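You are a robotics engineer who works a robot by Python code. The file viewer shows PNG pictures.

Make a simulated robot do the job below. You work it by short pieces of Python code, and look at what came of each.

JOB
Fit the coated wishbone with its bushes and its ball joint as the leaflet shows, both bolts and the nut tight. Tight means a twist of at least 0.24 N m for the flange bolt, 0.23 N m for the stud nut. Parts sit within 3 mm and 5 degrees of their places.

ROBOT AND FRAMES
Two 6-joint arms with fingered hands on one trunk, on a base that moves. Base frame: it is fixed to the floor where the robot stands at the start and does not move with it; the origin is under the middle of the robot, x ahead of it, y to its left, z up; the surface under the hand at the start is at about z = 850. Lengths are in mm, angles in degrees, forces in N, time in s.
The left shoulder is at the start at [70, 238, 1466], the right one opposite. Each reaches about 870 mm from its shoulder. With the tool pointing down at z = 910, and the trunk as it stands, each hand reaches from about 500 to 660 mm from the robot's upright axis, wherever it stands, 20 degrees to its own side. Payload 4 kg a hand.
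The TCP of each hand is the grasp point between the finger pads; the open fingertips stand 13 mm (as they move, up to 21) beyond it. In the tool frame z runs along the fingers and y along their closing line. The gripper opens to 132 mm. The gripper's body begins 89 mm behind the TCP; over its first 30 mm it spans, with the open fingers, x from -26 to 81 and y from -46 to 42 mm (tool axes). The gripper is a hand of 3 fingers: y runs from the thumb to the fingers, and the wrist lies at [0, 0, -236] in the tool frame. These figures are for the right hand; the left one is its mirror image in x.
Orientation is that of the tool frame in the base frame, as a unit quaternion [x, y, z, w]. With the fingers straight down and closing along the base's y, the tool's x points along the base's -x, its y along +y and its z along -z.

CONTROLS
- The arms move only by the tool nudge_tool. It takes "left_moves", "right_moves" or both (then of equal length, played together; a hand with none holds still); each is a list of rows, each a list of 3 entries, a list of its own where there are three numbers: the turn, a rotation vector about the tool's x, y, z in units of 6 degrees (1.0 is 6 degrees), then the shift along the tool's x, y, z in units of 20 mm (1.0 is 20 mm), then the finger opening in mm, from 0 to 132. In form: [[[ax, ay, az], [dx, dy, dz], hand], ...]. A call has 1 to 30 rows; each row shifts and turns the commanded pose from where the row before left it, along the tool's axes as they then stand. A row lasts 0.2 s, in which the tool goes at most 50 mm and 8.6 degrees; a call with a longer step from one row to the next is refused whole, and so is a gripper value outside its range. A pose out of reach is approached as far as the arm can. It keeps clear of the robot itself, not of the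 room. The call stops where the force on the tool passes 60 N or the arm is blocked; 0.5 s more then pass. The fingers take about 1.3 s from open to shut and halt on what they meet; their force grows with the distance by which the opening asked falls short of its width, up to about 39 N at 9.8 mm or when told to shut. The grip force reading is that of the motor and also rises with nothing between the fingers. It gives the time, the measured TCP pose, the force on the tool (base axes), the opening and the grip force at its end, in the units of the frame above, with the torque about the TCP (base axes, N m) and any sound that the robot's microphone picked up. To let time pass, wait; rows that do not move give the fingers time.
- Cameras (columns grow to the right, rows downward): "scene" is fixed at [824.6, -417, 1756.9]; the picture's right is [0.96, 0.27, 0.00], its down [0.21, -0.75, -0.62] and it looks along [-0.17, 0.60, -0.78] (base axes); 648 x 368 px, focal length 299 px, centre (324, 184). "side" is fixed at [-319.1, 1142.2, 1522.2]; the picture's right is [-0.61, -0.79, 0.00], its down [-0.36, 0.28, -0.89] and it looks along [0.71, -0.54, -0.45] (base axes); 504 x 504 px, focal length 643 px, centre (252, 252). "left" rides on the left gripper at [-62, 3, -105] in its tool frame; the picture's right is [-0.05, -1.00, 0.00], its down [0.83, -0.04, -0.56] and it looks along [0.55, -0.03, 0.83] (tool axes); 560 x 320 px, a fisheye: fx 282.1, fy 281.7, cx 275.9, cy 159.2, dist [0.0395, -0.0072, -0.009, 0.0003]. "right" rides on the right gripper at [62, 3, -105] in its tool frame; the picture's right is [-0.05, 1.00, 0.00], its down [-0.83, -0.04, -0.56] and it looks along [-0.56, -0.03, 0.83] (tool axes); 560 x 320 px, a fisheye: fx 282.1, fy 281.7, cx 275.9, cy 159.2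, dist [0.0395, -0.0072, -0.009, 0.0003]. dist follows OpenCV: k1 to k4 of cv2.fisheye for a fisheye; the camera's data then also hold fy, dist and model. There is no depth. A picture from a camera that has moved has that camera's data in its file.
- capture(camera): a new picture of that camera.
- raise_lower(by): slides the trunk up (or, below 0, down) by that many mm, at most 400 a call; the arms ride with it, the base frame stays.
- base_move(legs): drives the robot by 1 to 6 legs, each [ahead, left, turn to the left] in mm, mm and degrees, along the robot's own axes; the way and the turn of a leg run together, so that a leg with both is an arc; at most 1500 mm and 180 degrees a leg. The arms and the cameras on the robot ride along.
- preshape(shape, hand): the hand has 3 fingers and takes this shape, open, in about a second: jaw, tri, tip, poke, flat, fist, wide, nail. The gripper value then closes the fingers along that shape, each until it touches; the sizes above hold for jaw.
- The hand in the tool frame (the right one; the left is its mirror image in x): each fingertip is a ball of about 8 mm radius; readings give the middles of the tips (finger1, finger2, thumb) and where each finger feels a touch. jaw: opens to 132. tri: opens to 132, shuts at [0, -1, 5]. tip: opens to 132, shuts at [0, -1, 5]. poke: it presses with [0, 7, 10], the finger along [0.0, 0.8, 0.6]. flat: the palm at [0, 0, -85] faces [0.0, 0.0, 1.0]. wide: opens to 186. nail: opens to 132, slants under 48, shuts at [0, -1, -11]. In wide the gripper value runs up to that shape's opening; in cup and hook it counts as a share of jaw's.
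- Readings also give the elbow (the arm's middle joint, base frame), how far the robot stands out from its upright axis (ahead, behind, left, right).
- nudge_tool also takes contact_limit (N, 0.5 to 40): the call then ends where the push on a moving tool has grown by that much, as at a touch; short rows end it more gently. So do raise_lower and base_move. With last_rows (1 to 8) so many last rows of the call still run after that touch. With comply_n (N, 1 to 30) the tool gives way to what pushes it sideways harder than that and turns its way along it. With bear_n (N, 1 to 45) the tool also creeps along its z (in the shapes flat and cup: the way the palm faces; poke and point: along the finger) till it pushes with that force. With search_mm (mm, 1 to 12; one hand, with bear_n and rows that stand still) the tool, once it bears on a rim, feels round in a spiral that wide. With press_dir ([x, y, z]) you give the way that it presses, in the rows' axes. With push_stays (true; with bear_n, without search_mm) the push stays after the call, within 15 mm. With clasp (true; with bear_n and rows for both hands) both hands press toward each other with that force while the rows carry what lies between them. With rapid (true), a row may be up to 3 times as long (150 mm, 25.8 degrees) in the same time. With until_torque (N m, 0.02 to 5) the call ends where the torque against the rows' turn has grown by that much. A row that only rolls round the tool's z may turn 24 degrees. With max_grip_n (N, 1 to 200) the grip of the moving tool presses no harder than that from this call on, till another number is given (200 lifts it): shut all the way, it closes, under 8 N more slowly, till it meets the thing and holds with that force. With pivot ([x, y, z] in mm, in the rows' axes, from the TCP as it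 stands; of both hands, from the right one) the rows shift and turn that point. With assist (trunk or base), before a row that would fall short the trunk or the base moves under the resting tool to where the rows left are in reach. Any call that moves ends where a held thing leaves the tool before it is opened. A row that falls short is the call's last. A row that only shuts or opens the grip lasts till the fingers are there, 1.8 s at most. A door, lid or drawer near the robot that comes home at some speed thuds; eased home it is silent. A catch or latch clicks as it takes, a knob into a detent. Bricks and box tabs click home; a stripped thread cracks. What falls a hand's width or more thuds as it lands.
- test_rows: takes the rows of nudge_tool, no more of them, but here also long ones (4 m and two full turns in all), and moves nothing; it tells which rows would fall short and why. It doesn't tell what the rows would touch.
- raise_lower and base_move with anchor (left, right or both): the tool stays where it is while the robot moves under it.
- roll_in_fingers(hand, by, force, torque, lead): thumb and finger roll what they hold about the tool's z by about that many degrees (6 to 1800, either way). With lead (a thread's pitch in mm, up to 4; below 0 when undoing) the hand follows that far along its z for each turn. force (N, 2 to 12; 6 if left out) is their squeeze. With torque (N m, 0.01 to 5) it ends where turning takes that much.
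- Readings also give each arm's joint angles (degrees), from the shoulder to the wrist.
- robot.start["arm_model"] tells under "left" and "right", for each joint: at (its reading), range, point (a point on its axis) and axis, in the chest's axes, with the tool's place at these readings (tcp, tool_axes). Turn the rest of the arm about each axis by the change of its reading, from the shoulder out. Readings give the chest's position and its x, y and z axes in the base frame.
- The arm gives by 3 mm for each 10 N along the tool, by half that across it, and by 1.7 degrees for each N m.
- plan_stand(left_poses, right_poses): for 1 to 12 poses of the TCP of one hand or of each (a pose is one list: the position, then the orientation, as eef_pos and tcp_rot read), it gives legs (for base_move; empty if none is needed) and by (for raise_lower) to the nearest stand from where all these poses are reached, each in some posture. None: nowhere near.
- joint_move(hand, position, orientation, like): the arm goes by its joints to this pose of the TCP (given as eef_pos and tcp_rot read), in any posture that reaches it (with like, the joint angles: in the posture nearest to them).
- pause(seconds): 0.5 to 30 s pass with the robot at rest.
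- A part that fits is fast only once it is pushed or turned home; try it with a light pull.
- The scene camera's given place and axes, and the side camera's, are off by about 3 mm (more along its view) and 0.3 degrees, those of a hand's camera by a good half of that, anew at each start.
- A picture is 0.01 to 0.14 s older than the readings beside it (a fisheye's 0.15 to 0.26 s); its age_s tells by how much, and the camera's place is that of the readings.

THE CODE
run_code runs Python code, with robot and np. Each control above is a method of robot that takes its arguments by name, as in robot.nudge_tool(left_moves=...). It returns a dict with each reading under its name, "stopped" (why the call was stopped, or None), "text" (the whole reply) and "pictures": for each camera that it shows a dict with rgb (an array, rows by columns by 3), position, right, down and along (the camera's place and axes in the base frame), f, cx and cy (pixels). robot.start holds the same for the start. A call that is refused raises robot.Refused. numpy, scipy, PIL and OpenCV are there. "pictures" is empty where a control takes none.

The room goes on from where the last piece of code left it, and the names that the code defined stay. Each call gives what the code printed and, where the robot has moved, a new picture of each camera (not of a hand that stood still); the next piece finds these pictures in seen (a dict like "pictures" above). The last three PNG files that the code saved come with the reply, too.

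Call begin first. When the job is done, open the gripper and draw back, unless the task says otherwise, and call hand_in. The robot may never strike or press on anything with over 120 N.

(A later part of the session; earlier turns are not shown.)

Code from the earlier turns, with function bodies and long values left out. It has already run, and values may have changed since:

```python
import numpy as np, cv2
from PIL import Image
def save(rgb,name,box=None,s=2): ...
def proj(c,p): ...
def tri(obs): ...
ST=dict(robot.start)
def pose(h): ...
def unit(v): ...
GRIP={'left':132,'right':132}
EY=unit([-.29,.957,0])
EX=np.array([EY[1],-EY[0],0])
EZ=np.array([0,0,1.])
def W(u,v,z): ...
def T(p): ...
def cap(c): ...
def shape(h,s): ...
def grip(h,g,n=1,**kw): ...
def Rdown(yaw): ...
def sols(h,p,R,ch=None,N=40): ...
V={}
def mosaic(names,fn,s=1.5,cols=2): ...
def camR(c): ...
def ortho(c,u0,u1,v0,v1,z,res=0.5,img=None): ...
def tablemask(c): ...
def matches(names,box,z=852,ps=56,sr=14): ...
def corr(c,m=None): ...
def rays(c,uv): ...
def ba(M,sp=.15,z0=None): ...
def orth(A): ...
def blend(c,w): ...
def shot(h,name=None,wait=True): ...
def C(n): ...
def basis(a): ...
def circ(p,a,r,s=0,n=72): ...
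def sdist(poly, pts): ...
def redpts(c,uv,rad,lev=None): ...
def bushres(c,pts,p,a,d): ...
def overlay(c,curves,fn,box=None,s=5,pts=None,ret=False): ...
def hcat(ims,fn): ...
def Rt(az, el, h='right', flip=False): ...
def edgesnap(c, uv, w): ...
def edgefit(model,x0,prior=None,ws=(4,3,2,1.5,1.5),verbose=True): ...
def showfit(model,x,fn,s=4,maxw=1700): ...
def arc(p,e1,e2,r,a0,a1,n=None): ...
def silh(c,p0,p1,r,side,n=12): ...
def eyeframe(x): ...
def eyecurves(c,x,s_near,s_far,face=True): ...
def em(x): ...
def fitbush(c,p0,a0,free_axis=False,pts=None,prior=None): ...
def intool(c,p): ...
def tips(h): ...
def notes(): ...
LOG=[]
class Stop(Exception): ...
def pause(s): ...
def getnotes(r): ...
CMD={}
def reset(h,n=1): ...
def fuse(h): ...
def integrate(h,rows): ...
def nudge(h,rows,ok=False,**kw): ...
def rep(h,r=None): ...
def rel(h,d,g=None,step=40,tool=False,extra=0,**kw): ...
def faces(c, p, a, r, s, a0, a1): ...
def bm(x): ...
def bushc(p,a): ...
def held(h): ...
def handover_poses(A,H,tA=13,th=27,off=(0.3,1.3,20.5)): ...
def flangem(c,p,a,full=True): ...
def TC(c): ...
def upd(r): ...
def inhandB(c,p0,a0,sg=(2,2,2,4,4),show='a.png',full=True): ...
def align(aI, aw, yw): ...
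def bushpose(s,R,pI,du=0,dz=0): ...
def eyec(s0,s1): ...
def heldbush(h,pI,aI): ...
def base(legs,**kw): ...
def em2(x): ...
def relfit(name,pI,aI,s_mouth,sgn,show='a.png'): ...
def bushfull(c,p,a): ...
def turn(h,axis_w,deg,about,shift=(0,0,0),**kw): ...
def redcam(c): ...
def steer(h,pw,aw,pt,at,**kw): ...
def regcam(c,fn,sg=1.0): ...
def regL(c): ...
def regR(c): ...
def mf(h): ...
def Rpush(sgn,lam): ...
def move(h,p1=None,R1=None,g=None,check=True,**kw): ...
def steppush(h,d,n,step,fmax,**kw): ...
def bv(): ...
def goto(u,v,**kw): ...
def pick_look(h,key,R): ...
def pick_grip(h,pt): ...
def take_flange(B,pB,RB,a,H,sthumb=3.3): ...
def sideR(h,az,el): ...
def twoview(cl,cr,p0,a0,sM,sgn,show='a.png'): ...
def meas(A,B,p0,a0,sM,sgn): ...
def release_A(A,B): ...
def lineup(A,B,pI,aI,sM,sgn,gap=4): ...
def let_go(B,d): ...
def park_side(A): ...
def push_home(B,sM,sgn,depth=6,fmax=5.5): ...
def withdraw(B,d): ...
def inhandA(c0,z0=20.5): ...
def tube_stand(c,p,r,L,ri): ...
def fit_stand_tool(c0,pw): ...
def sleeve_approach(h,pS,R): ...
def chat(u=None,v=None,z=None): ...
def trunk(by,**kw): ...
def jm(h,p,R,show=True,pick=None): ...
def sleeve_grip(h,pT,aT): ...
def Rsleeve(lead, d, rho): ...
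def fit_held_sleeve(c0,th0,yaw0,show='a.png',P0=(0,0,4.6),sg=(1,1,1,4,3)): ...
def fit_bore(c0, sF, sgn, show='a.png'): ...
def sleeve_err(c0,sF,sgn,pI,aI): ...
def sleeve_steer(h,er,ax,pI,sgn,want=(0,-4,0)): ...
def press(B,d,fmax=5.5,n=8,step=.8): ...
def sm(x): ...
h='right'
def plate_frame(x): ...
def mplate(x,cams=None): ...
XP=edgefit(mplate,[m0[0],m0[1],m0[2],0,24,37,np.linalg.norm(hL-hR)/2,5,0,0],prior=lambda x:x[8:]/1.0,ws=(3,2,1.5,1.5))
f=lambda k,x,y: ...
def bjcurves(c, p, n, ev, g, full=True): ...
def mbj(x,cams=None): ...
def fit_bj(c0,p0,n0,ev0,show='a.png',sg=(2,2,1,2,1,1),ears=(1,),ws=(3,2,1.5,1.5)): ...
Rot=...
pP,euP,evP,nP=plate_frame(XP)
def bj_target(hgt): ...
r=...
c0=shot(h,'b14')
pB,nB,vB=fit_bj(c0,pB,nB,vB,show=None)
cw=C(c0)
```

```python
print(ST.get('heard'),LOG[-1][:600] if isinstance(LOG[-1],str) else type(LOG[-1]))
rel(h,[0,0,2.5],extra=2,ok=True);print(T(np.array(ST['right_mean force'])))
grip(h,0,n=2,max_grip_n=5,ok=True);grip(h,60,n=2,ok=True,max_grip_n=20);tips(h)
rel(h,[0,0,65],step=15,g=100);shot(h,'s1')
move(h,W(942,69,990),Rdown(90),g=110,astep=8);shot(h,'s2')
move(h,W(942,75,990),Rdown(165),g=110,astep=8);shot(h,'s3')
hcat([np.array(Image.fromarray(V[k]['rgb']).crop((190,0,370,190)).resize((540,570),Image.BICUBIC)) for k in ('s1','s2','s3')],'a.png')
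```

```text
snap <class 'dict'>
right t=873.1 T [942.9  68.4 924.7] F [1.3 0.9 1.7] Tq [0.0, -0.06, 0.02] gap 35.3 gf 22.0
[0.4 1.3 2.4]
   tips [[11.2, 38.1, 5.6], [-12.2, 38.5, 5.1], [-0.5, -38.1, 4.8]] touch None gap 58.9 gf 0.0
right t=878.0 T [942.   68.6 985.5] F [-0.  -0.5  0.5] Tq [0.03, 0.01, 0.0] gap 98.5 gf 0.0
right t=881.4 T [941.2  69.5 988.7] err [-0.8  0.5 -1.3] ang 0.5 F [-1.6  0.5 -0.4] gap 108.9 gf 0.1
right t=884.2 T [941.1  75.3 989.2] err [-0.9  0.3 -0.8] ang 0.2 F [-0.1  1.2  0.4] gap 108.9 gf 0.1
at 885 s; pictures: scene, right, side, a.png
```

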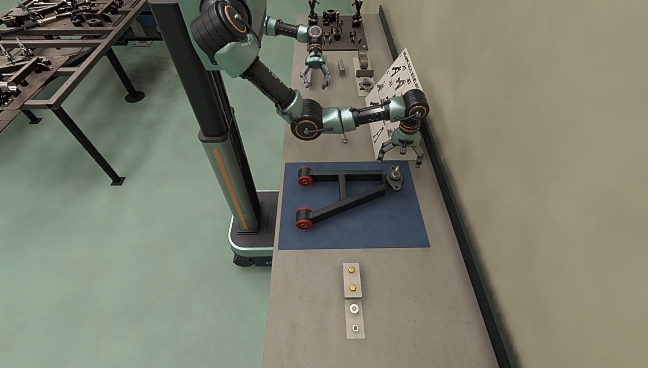

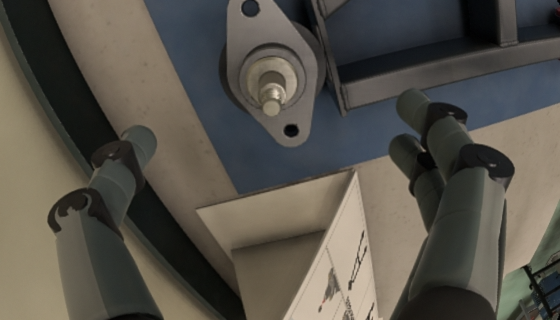

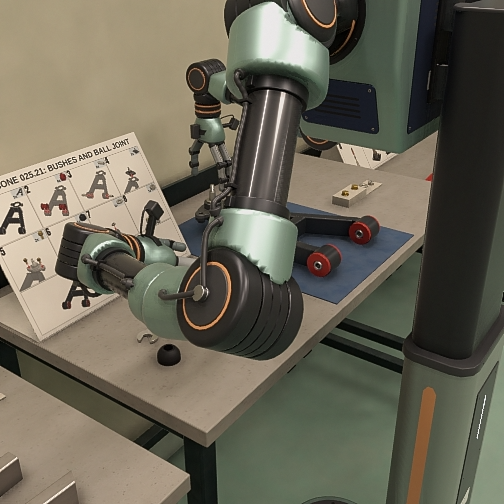

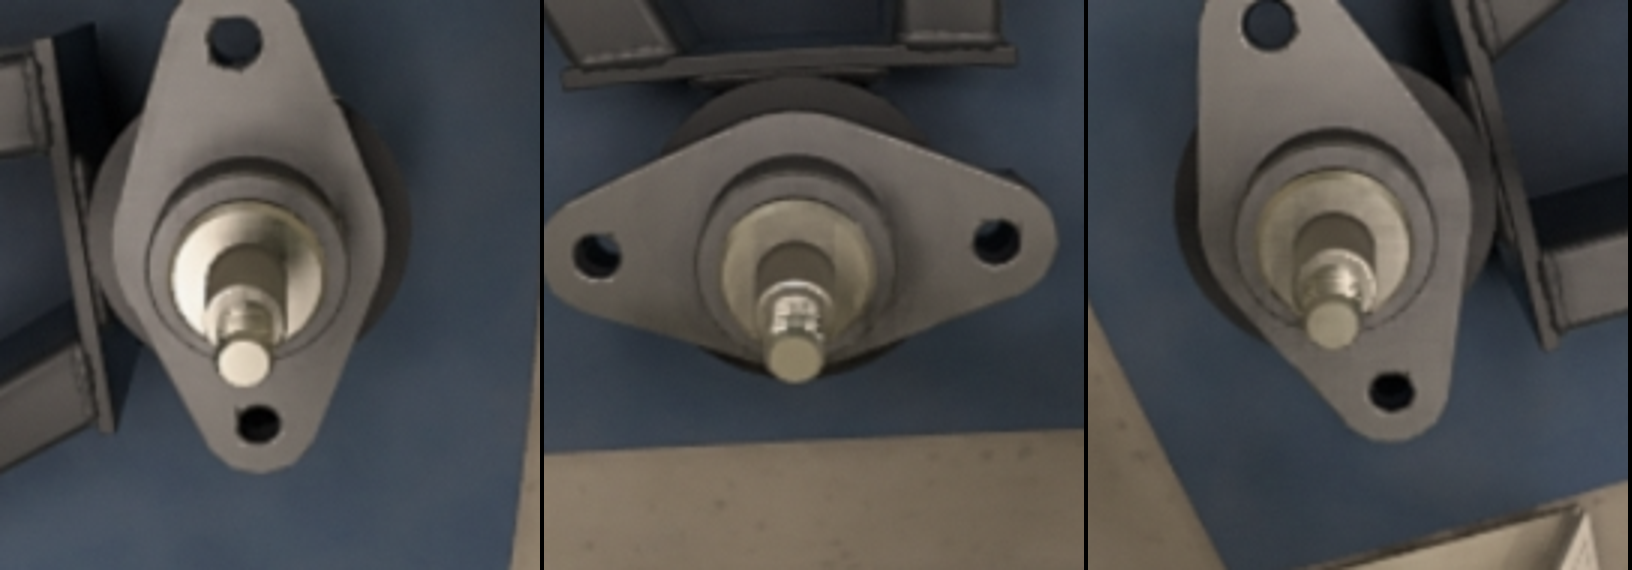

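```python
print([(l.get('clock'),l.get('heard')) for l in LOG if l.get('heard')])
cs2=[C(V[k]) for k in ('s1','s2','s3')]
def mbj2(x,cams=None):
    ya=np.radians(x[3]);ev=EX*np.cos(ya)+EY*np.sin(ya);out=[];p=W(*x[:3])
    for c in (cams or cs2):
        for s in (-1,1):
            k=faces(c,p+ev*s*45.16,EZ,5.7,0,0,345)[1][::2];out.append((c,k[proj(c,k)[:,1]>3]))
        out+=[faces(c,p,EZ,20.7,0,140,220),faces(c,p,EZ,8.28,22.5,120,240),faces(c,p,EZ,6.28,40.87,120,240)]
    return out
XJ=edgefit(mbj2,[942.3,69,910.5,90],ws=(2.5,2,1.5,1.5));showfit(mbj2,XJ,'b.png',s=3)
move(h,W(900,69,990),Rdown(90),g=110,astep=8)
goto(215,300);goto(215,-75);print(T(pose(h)[0]),T(pose('left')[0]));shot(h,'t1')
```

```text
[(250.7, 'snap'), (336.5, 'snap'), (422.4, 'snap'), (504.2, 'snap')]
fit [941.08, 69.36, 910.44, 89.02] rms 0.59 n 320
right t=887.1 T [899.4  70.  989.1] err [-0.6  1.  -0.9] ang 0.3 F [0.7 0.3 0.5] gap 108.9 gf 0.0
base [219.4 301.9] 17.0 chest z 1430.0
base [210.4 -72.2] 16.4 chest z 1431.4
[ 751.8 -328.7  989.3] [ 504.9   82.1 1032.5]
at 892 s; pictures: scene, right, left, side, b.png
```

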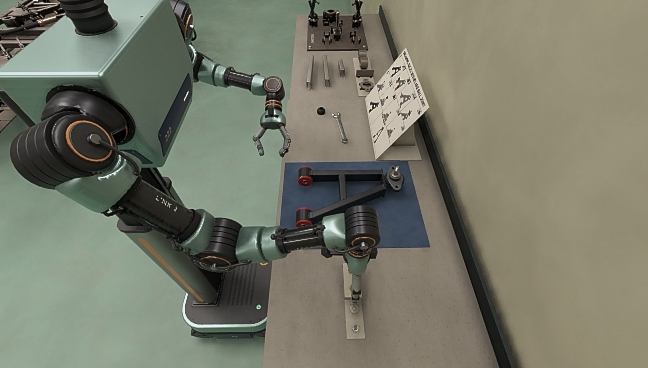

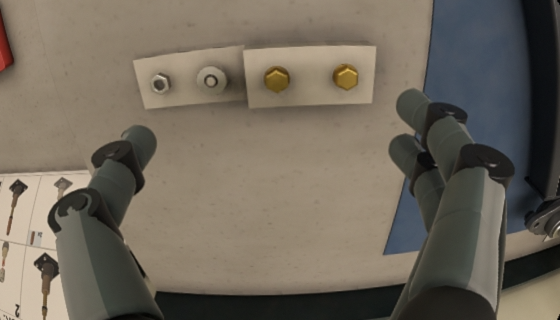

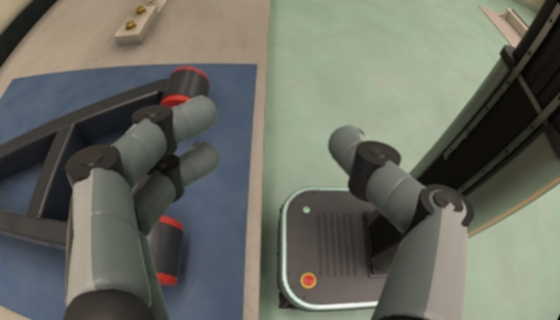

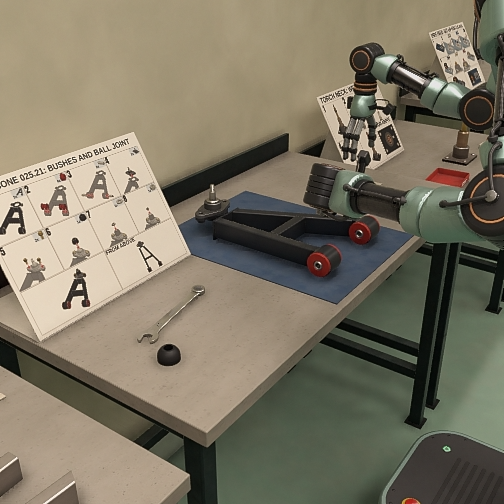

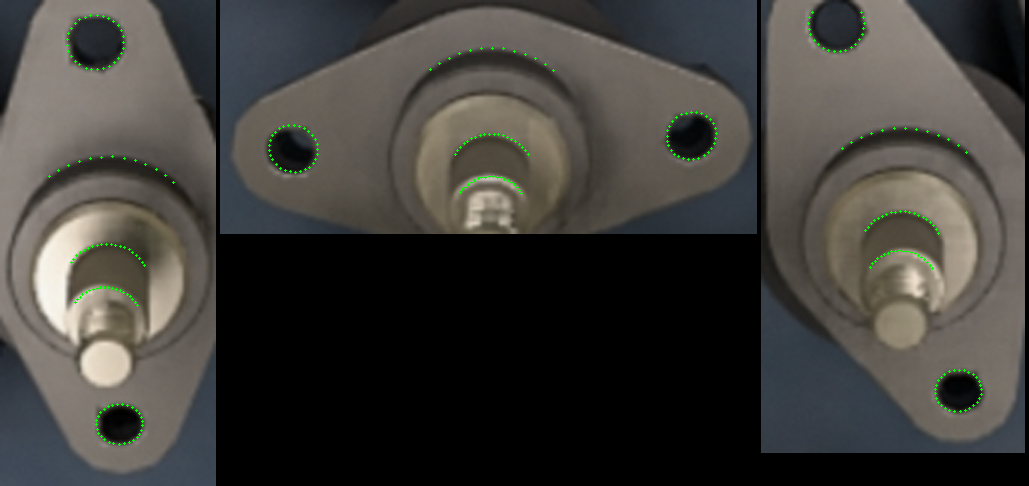

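```python
for nm,p,yaw in [('t2',(715,-302,915),90),('t3',(715,-405,915),90),('t4',(759,-380,920),10),('t5',(759,-280,920),10),('t6',(759,-330,920),165),('t7',(759,-430,920),165)]:
    if abs(yaw-np.degrees(np.arctan2(*T(CMD[h][1][:,1])[1::-1])))>120: move(h,None,Rdown(90),astep=8,quiet=True)
    move(h,W(*p),Rdown(yaw),step=30,astep=8,g=120);shot(h,nm)
save(np.vstack([np.hstack([V[a]['rgb'],V[b]['rgb']]) for a,b in (('t2','t3'),('t4','t5'),('t6','t7'))]),'a.png',s=1.5)
```

```text
right t=893.6 T [ 715.4 -301.1  912.2] err [ 0.4  0.9 -2.8] ang 0.4 F [-0.2 -0.3  0.4] gap 120.7 gf 0.1
right t=895.5 T [ 714.6 -406.7  915.8] err [-0.4 -1.7  0.8] ang 0.3 F [0.8 0.4 0.2] gap 120.7 gf 0.0
right t=898.3 T [ 758.8 -378.2  920.3] err [-0.2  1.8  0.3] ang 0.4 F [-1.  -1.3 -0.2] gap 120.7 gf 0.1
right t=900.3 T [ 759.  -279.2  921.8] err [0.  0.8 1.8] ang 0.4 F [-0.4 -0.3 -0.5] gap 120.7 gf 0.0
right t=905.5 T [ 759.  -330.3  920.4] err [ 0.  -0.3  0.4] ang 0.3 F [-0.4  0.1  0.7] gap 120.7 gf 0.0
right t=907.7 T [ 759.8 -432.   920. ] err [ 0.8 -2.   0. ] ang 0.4 F [-0.4 -0.3  0.4] gap 120.7 gf 0.1
at 908 s; pictures: scene, right, side, a.png
```

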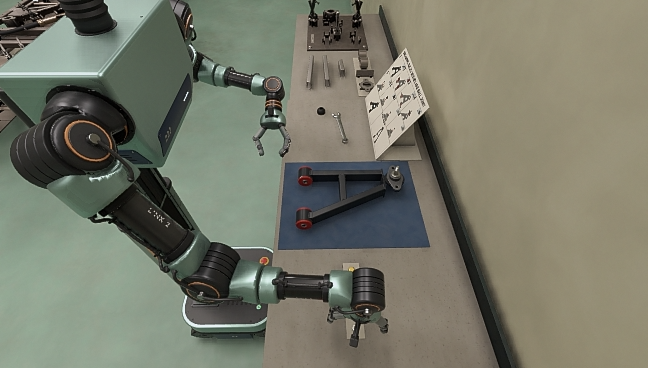

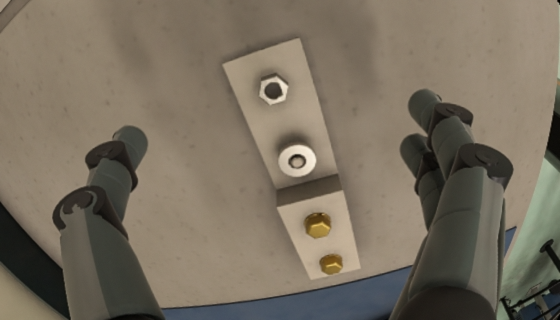

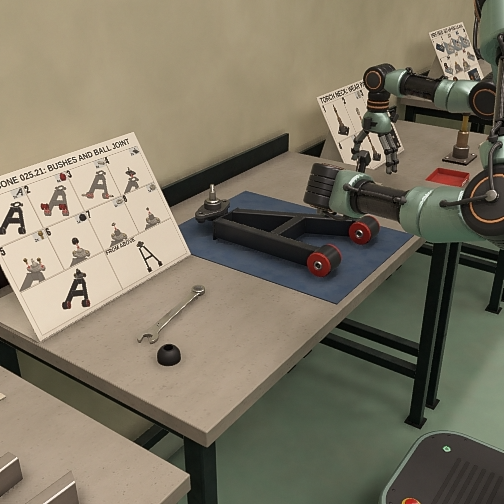

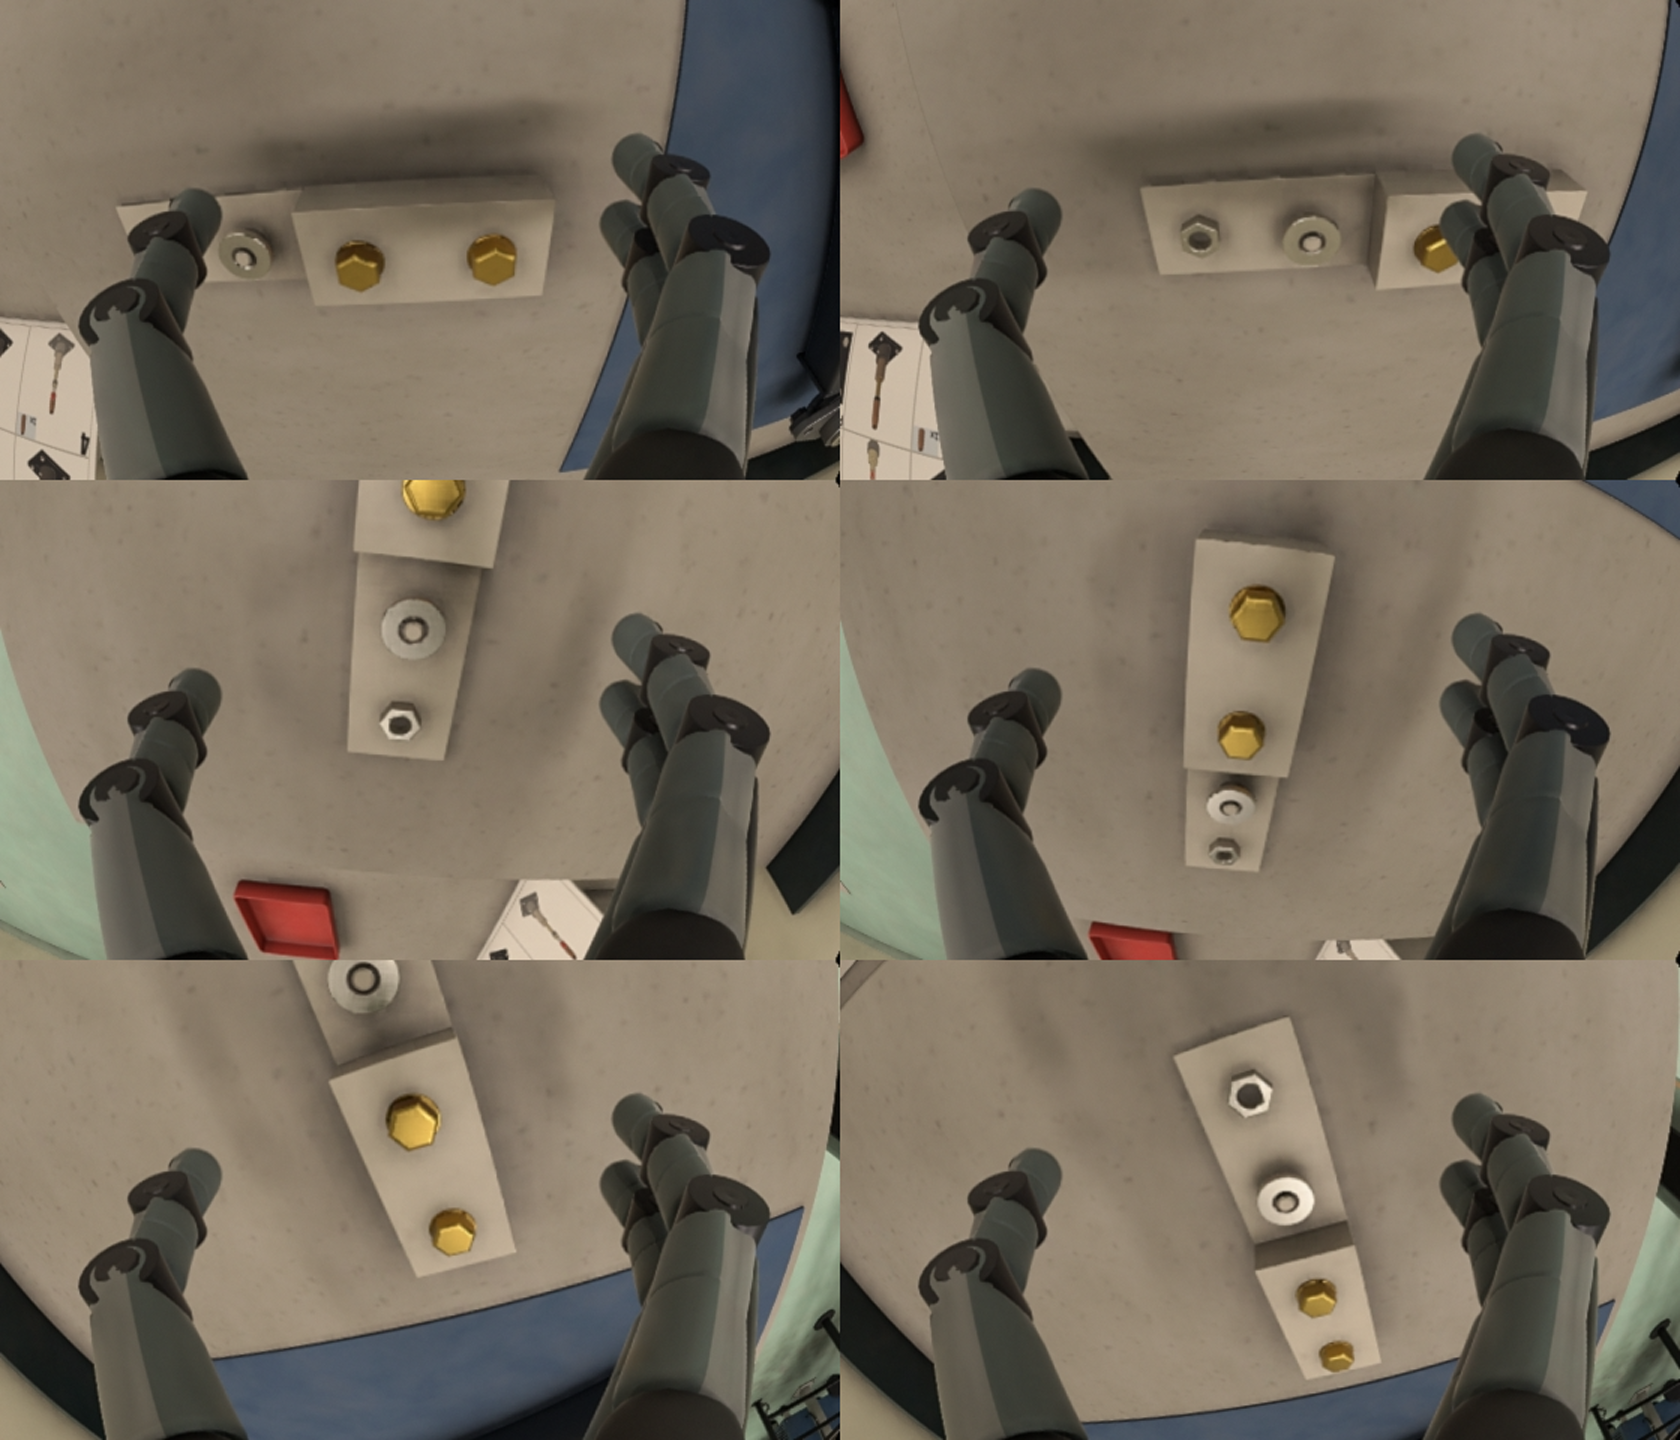

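```python
ct_={k:C(V[k]) for k in ('t2','t3','t4','t5','t6','t7')}
f=lambda k,x,y:(ct_[k],(x%840)/1.5-.17,(y%480)/1.5-.17)
for nm,o in dict(bolt1=[f('t2',492,267),f('t5',1257,619),f('t6',453,1238),f('t7',1337,1360)],
  bolt2=[f('t2',359,272),f('t5',1241,742),f('t6',414,1127),f('t7',1317,1302)],
  washer=[f('t2',244,257),f('t3',1311,242),f('t4',413,630),f('t5',1231,806),f('t7',1286,1201)],
  pegtop=[f('t2',243,259),f('t3',1312,244),f('t4',413,631),f('t5',1231,808),f('t7',1286,1203),f('t6',364,979)],
  nut=[f('t3',1200,241),f('t4',400,725),f('t5',1224,855),f('t7',1250,1096)],
  blockc=[f('t2',555,198),f('t5',1196,540),f('t6',516,1252)],
  lowc=[f('t3',1140,187),f('t4',348,751),f('t7',1290,1018)]).items():
    p,e=tri(o);print(nm,T(p),e)
cr=lambda k,x,y,r=28,s=10:np.array(Image.fromarray(V[k]['rgb']).crop((x-r,y-r,x+r,y+r)).resize((2*r*s,2*r*s),Image.BICUBIC))
Image.fromarray(np.vstack([np.hstack([cr('t2',328,174),cr('t5',278,90),cr('t7',318,225)]),np.hstack([cr('t3',314,160),cr('t5',260,228,s=10),cr('t3',240,158)])])).save('a.png')
```

```text
bolt1 [ 760.2 -272.3  882.3] [0.4, 0.4, 1.0, 1.1]
bolt2 [ 760.2 -327.   882.1] [0.7, 0.9, 0.9, 1.2]
washer [ 760.3 -382.2  867.4] [0.5, 0.4, 0.8, 0.2, 0.4]
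pegtop [ 760.3 -381.9  869. ] [0.5, 0.4, 0.8, 0.3, 0.5, 0.6]
nut [ 760.3 -432.3  861.8] [0.3, 0.7, 0.4, 0.3]
blockc [ 734.7 -247.1  874.9] [0.9, 0.7, 0.4]
lowc [ 735.4 -456.9  853.8] [0.6, 0.4, 0.4]
at 908 s; pictures: a.png
```

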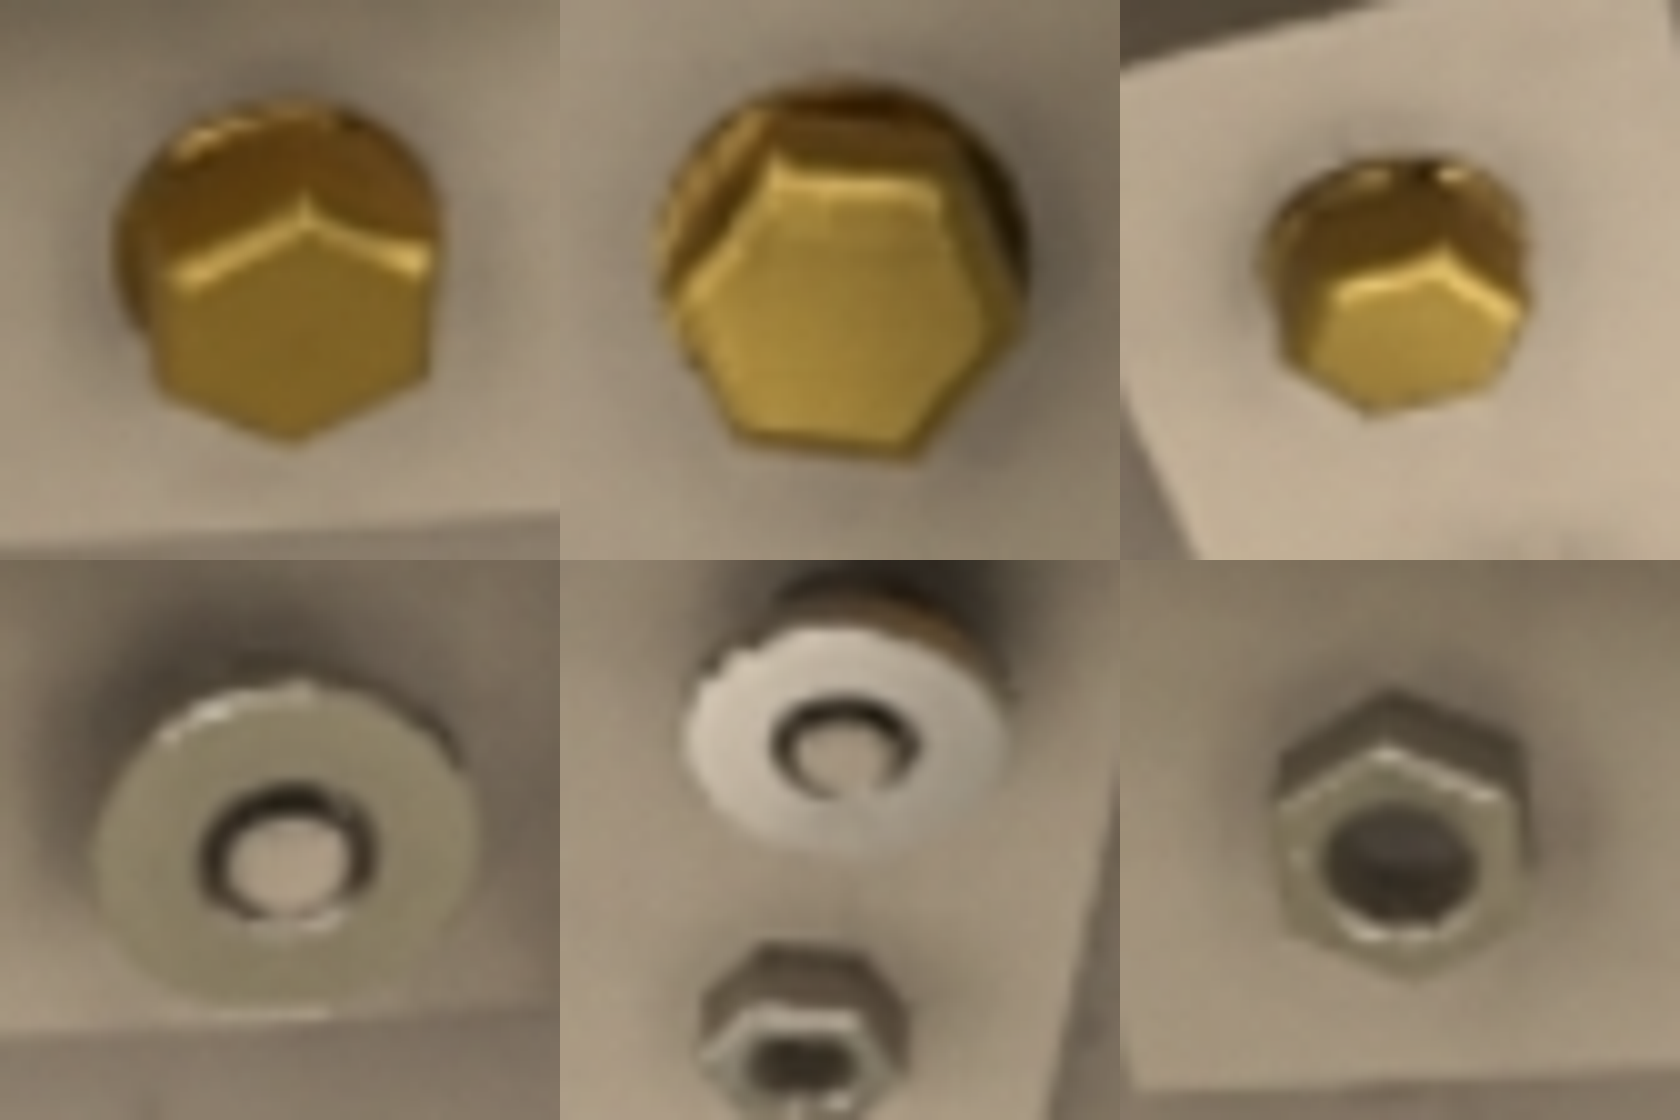

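```python
move(h,W(760,-272,935),Rdown(90),step=30,astep=8)
shape(h,'tip');ims=[]
for g in (27,12):
    grip(h,g,n=2);tips(h);ims.append(shot(h)['rgb'])
shape(h,'nail')
for g in (40,27,17,8):
    grip(h,g,n=2);tips(h);ims.append(shot(h)['rgb'])
ims=[np.array(Image.fromarray(i).crop((150,40,430,260)).resize((560,440),Image.BICUBIC)) for i in ims]
Image.fromarray(np.vstack([np.hstack(ims[:3]),np.hstack(ims[3:])])).save('a.png')
```

```text
right t=910.9 T [ 760.4 -270.7  935.7] err [0.4 1.3 0.7] ang 0.4 F [0.3 0.3 0.4] gap 120.7 gf 0.1
   tips [[12.3, 21.5, 5.2], [-11.6, 21.2, 4.9], [-0.2, -22.7, 3.4]] touch None gap 27.5 gf 0.1
   tips [[11.8, 14.2, 6.0], [-13.0, 13.6, 6.2], [0.9, -14.8, 4.4]] touch None gap 9.9 gf 0.1
   tips [[11.3, 27.7, -10.3], [-12.4, 27.9, -10.6], [0.0, -28.5, -11.9]] touch None gap 39.8 gf 0.1
   tips [[12.0, 20.5, -12.4], [-12.2, 20.2, -12.2], [0.1, -21.9, -12.8]] touch None gap 26.0 gf 0.1
   tips [[12.1, 16.2, -10.9], [-11.6, 16.6, -11.5], [0.1, -17.4, -12.5]] touch None gap 16.7 gf 0.1
   tips [[11.8, 9.9, -12.9], [-11.4, 11.1, -10.9], [-0.4, -10.5, -12.8]] touch None gap 7.3 gf 0.0
at 927 s; pictures: scene, right, side, a.png
```

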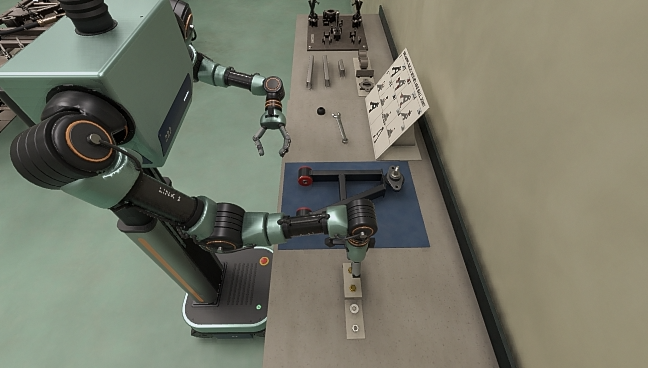

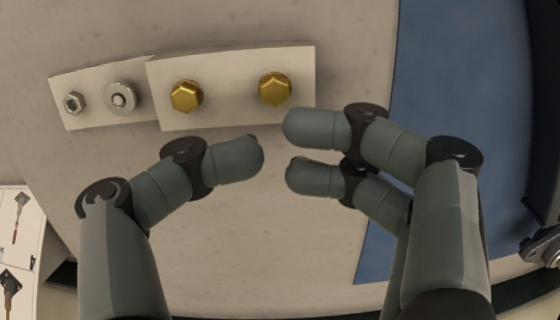

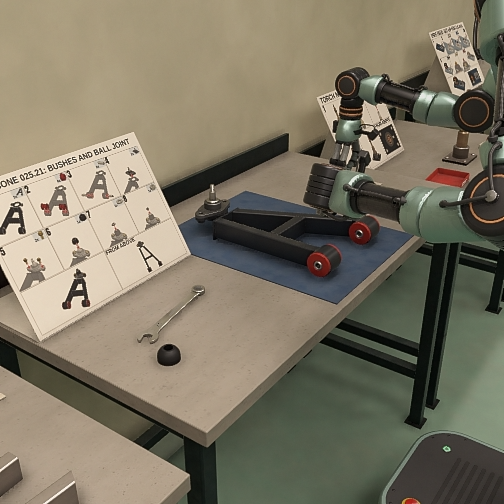

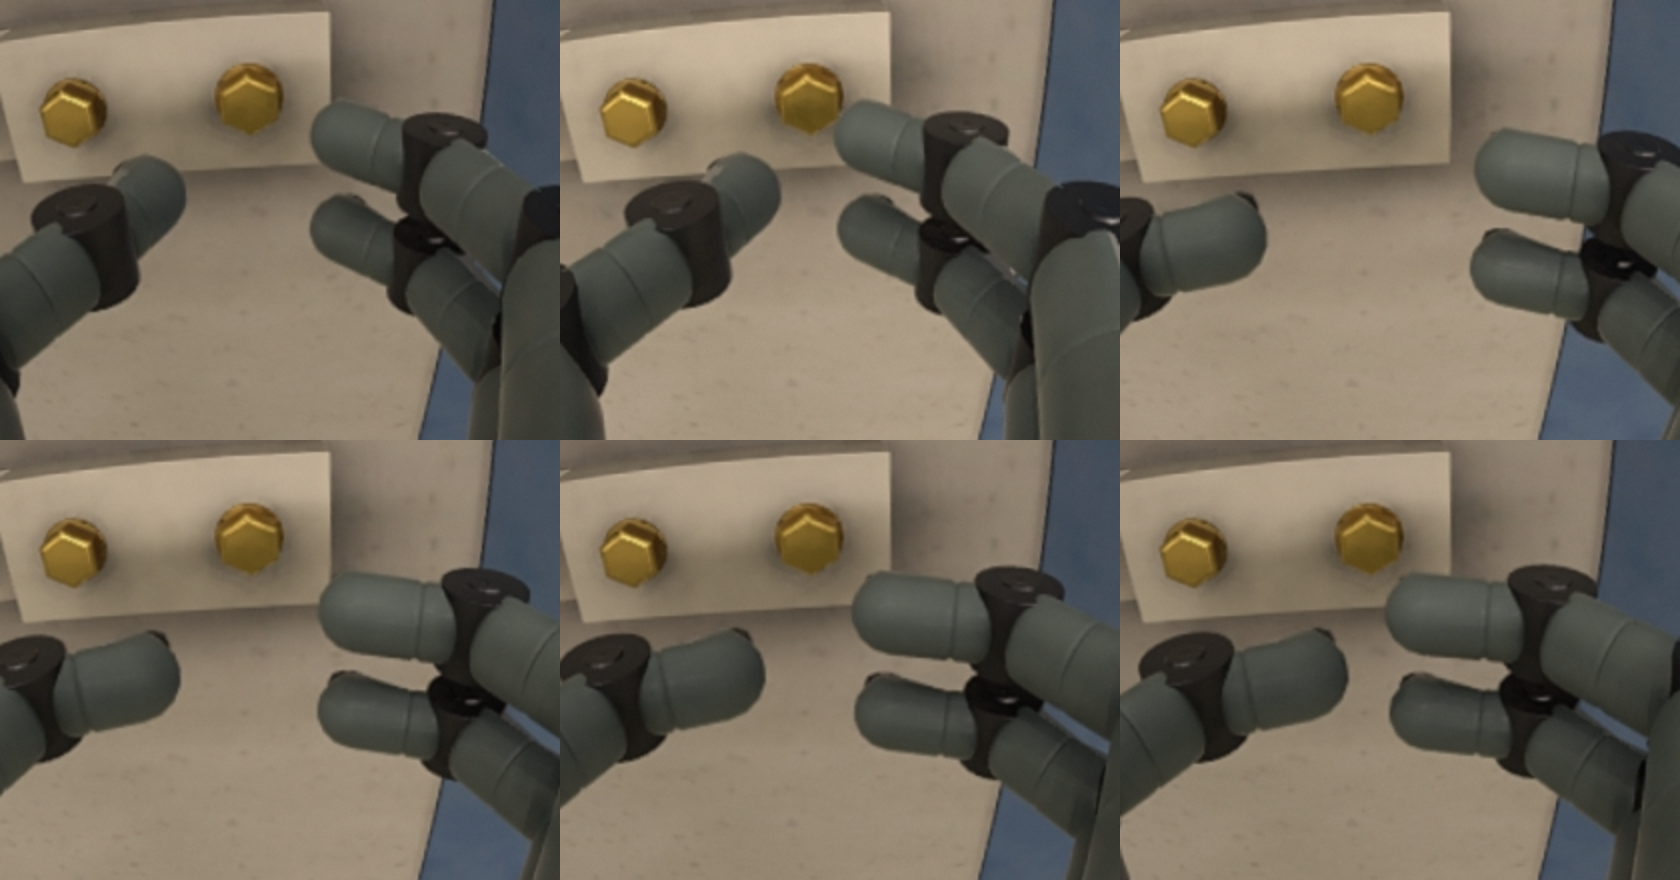

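```python
def hexpts(p,n,ex,af,n_per=4,skip=()):
    ey=np.cross(n,ex);out=[]
    for i in range(6):
        a=np.radians(60*i+30);m_=ex*np.cos(a)+ey*np.sin(a);t=np.cross(n,m_)
        out.append(p+m_*af/2+np.outer(np.linspace(-.2,.2,n_per)*af,t))
    return out
grip(h,31,n=2);move(h,W(760.2,-272.2,890),Rdown(90),step=15)
c0=shot(h,'t8');ct=TC(c0);tips(h)
p0=c0['tR'].T@(W(760.2,-272.2,882.3)-c0['tp']);print(p0)
overlay(ct,hexpts(p0,np.array([0,0,-1.]),np.array([1.,0,0]),17)+[circ(p0,[0,0,1.],10.5,6.5,36)],'a.png',box=(220,90,340,190),s=9)
```

```text
right t=929.1 T [ 758.2 -272.2  891.9] err [-2.   0.   1.9] ang 0.1 F [-0.9  0.1  0.4] gap 30.5 gf 0.2
   tips [[11.7, 22.7, -11.2], [-12.3, 23.2, -10.4], [1.0, -25.2, -12.6]] touch None gap 30.5 gf 0.2
[-2.  -0.   9.6]
at 930 s; pictures: scene, right, side, a.png
```

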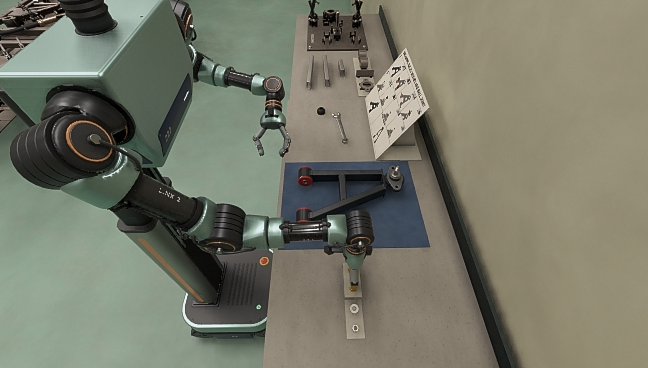

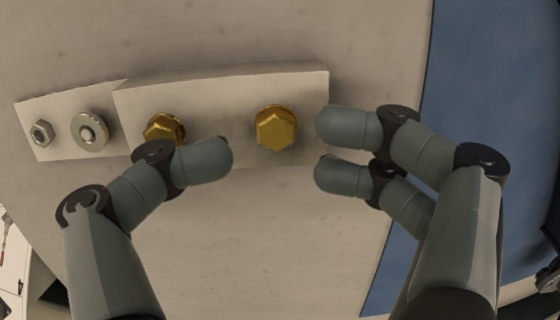

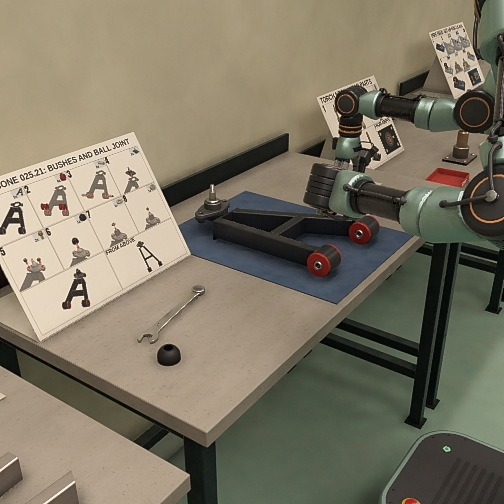

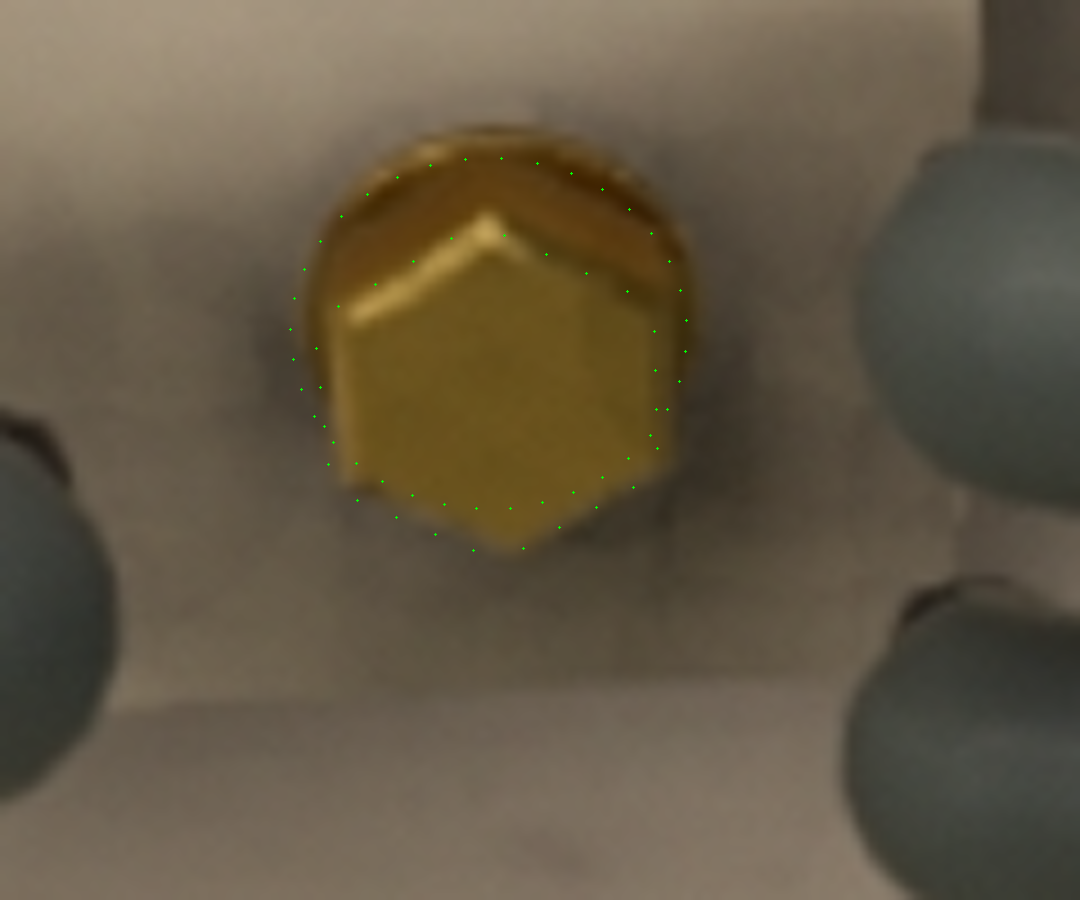

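```python
rel(h,[-1.4,0,0],tool=True)
rel(h,[0,0,-10],step=5)
r=rel(h,[0,0,-12],step=1,contact_limit=2,ok=True);tips(h);pause(.6);print(T(np.array(ST['right_mean force'])))
c0=shot(h,'t9');ct=TC(c0)
p0=c0['tR'].T@(W(760.2,-272.2,882.3)-c0['tp']);print(p0)
overlay(ct,hexpts(np.array([0,.8,p0[2]]),np.array([0,0,-1.]),np.array([1.,0,0]),17),'a.png',box=(200,100,360,210),s=7)
```

```text
right t=930.0 T [ 760.2 -273.4  890.1] F [-0.2  0.5 -0.4] Tq [0.01, 0.03, 0.0] gap 30.5 gf 0.1
right t=930.7 T [ 760.7 -271.8  882. ] F [0.  0.1 1.4] Tq [0.0, 0.04, 0.01] gap 30.5 gf 0.0
   !! ["stopped in row 6 (right hand): the force on the tool changed by as much as was asked; the commanded pose now lies on the row's line, as far along as the tool got"]
right t=932.5 T [ 760.  -272.6  876.2] F [-0.7 -0.1  1.7] Tq [-0.08, 0.01, -0.02] gap 30.6 gf 0.1
   tips [[11.7, 22.7, -11.2], [-12.3, 23.2, -10.4], [0.5, -24.0, -12.2]] touch [None, None, [-0.2, -45.4, -7.8]] gap 30.6 gf 0.1
[-0.4 -0.2  1.8]
[-0.2  0.5 -6.1]
at 934 s; pictures: scene, right, side, a.png
```

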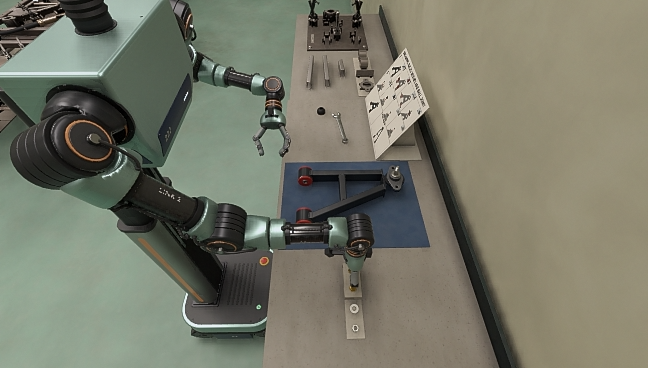

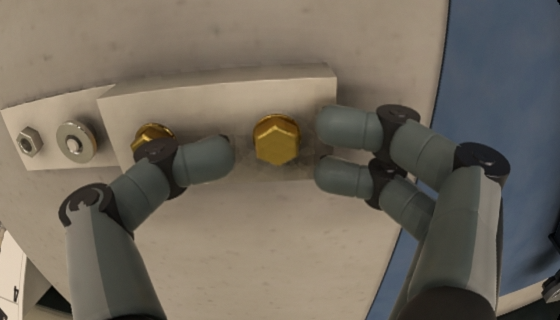

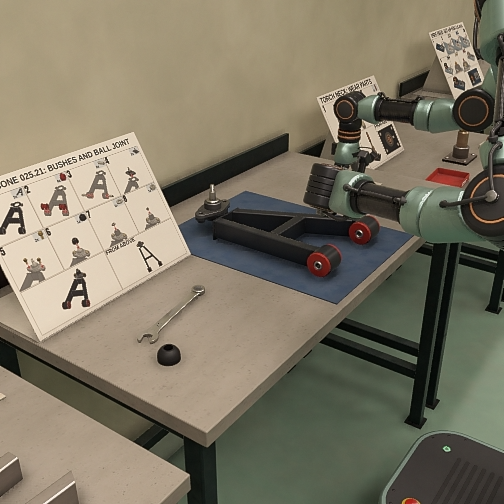

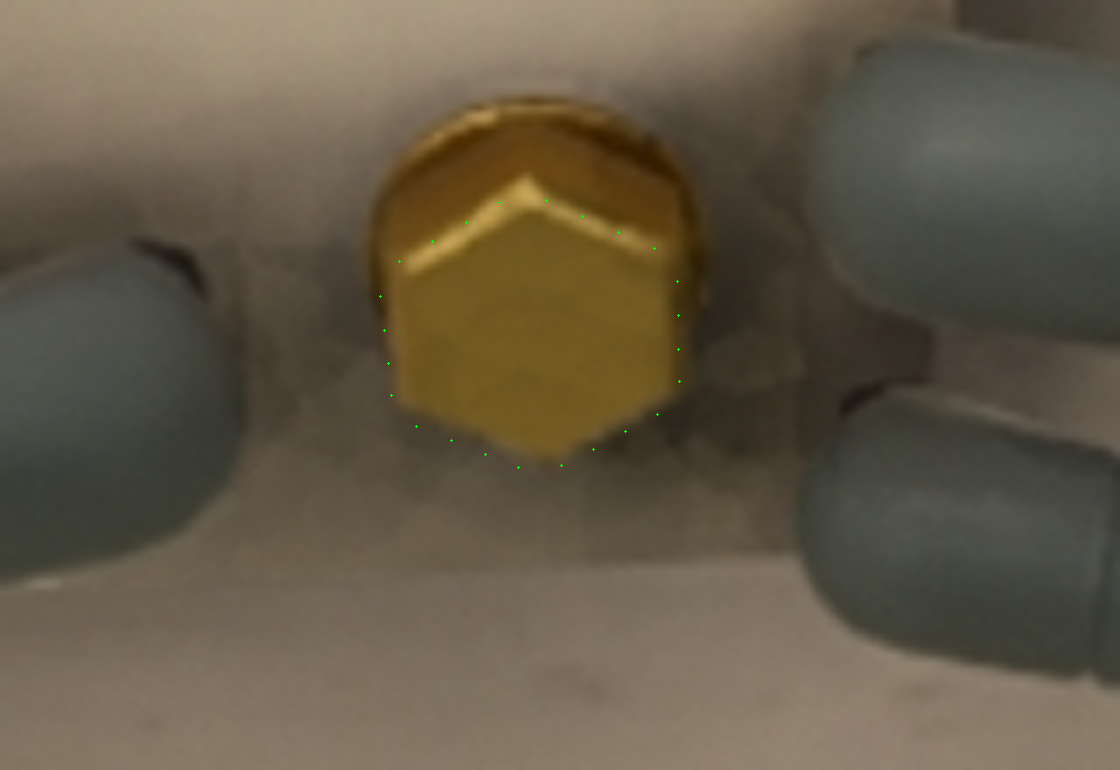

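```python
rel(h,[0,0,14],step=7)
move(h,None,Rdown(30),astep=8)
c0=shot(h,'t10');ct=TC(c0)
def fit_hex(c0,p0,n0=(0,0,-1.),yaw0=0,af=17,show='a.png',sg=(2,2,.7,5,.5,.5),flange=True,ws=(3,2,1.5,1.2),hole=None,s=9,sides=(2,3)):
    ct=TC(c0)
    def un(x):
        Rr=Rot.from_rotvec(np.radians([x[4],x[5],0])).as_matrix();n=Rr@np.array(n0);a=np.radians(yaw0+x[3]);ex=np.array([np.cos(a),np.sin(a),0]);ex=unit(ex-n*(ex@n))
        return np.array(p0)+x[:3],n,ex
    def m(x):
        p,n,ex=un(x);H=hexpts(p-n*.5,n,ex,af-.3,5);out=[(ct,H[i]) for i in sides]
        if flange: out.append(faces(ct,p,n,10.4,-7.8,115,245))
        if hole: out.append(faces(ct,p,n,hole,0,0,350))
        return out
    x=edgefit(m,np.zeros(6),prior=lambda x:x/np.array(sg),ws=ws)
    if show:
        p,n,ex=un(x);q=proj(ct,p[None])[0];overlay(ct,[k for c,k in m(x)]+hexpts(p,n,ex,af-1.6,2),show,box=(int(q[0])-55,int(q[1])-45,int(q[0])+55,int(q[1])+40),s=s)
    p,n,ex=un(x);print('head',p,'n',n*57.3,'yaw %.1f'%(yaw0+x[3]));return p,n,yaw0+x[3]
p0=c0['tR'].T@(W(760.2,-272.2,882.3)-c0['tp']);print(p0)
pH,nH,yH=fit_hex(c0,p0)
```

```text
right t=934.3 T [ 758.8 -270.9  889.7] F [-0.3 -0.7 -1. ] Tq [0.02, 0.02, -0.02] gap 30.7 gf 0.0
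right t=936.2 T [ 761.2 -272.   890.9] err [ 1.8 -0.2  0.9] ang 0.8 F [-0.5 -0.6 -0.6] gap 30.7 gf 0.1
[ 0.3 -0.9  8.6]
fit [0.16, 0.18, -0.48, -0.0, -0.02, 0.04] rms 0.55 n 37
head [ 0.4 -0.7  8.1] n [ -0.   -0.  -57.3] yaw -0.0
at 937 s; pictures: scene, right, side, a.png
```

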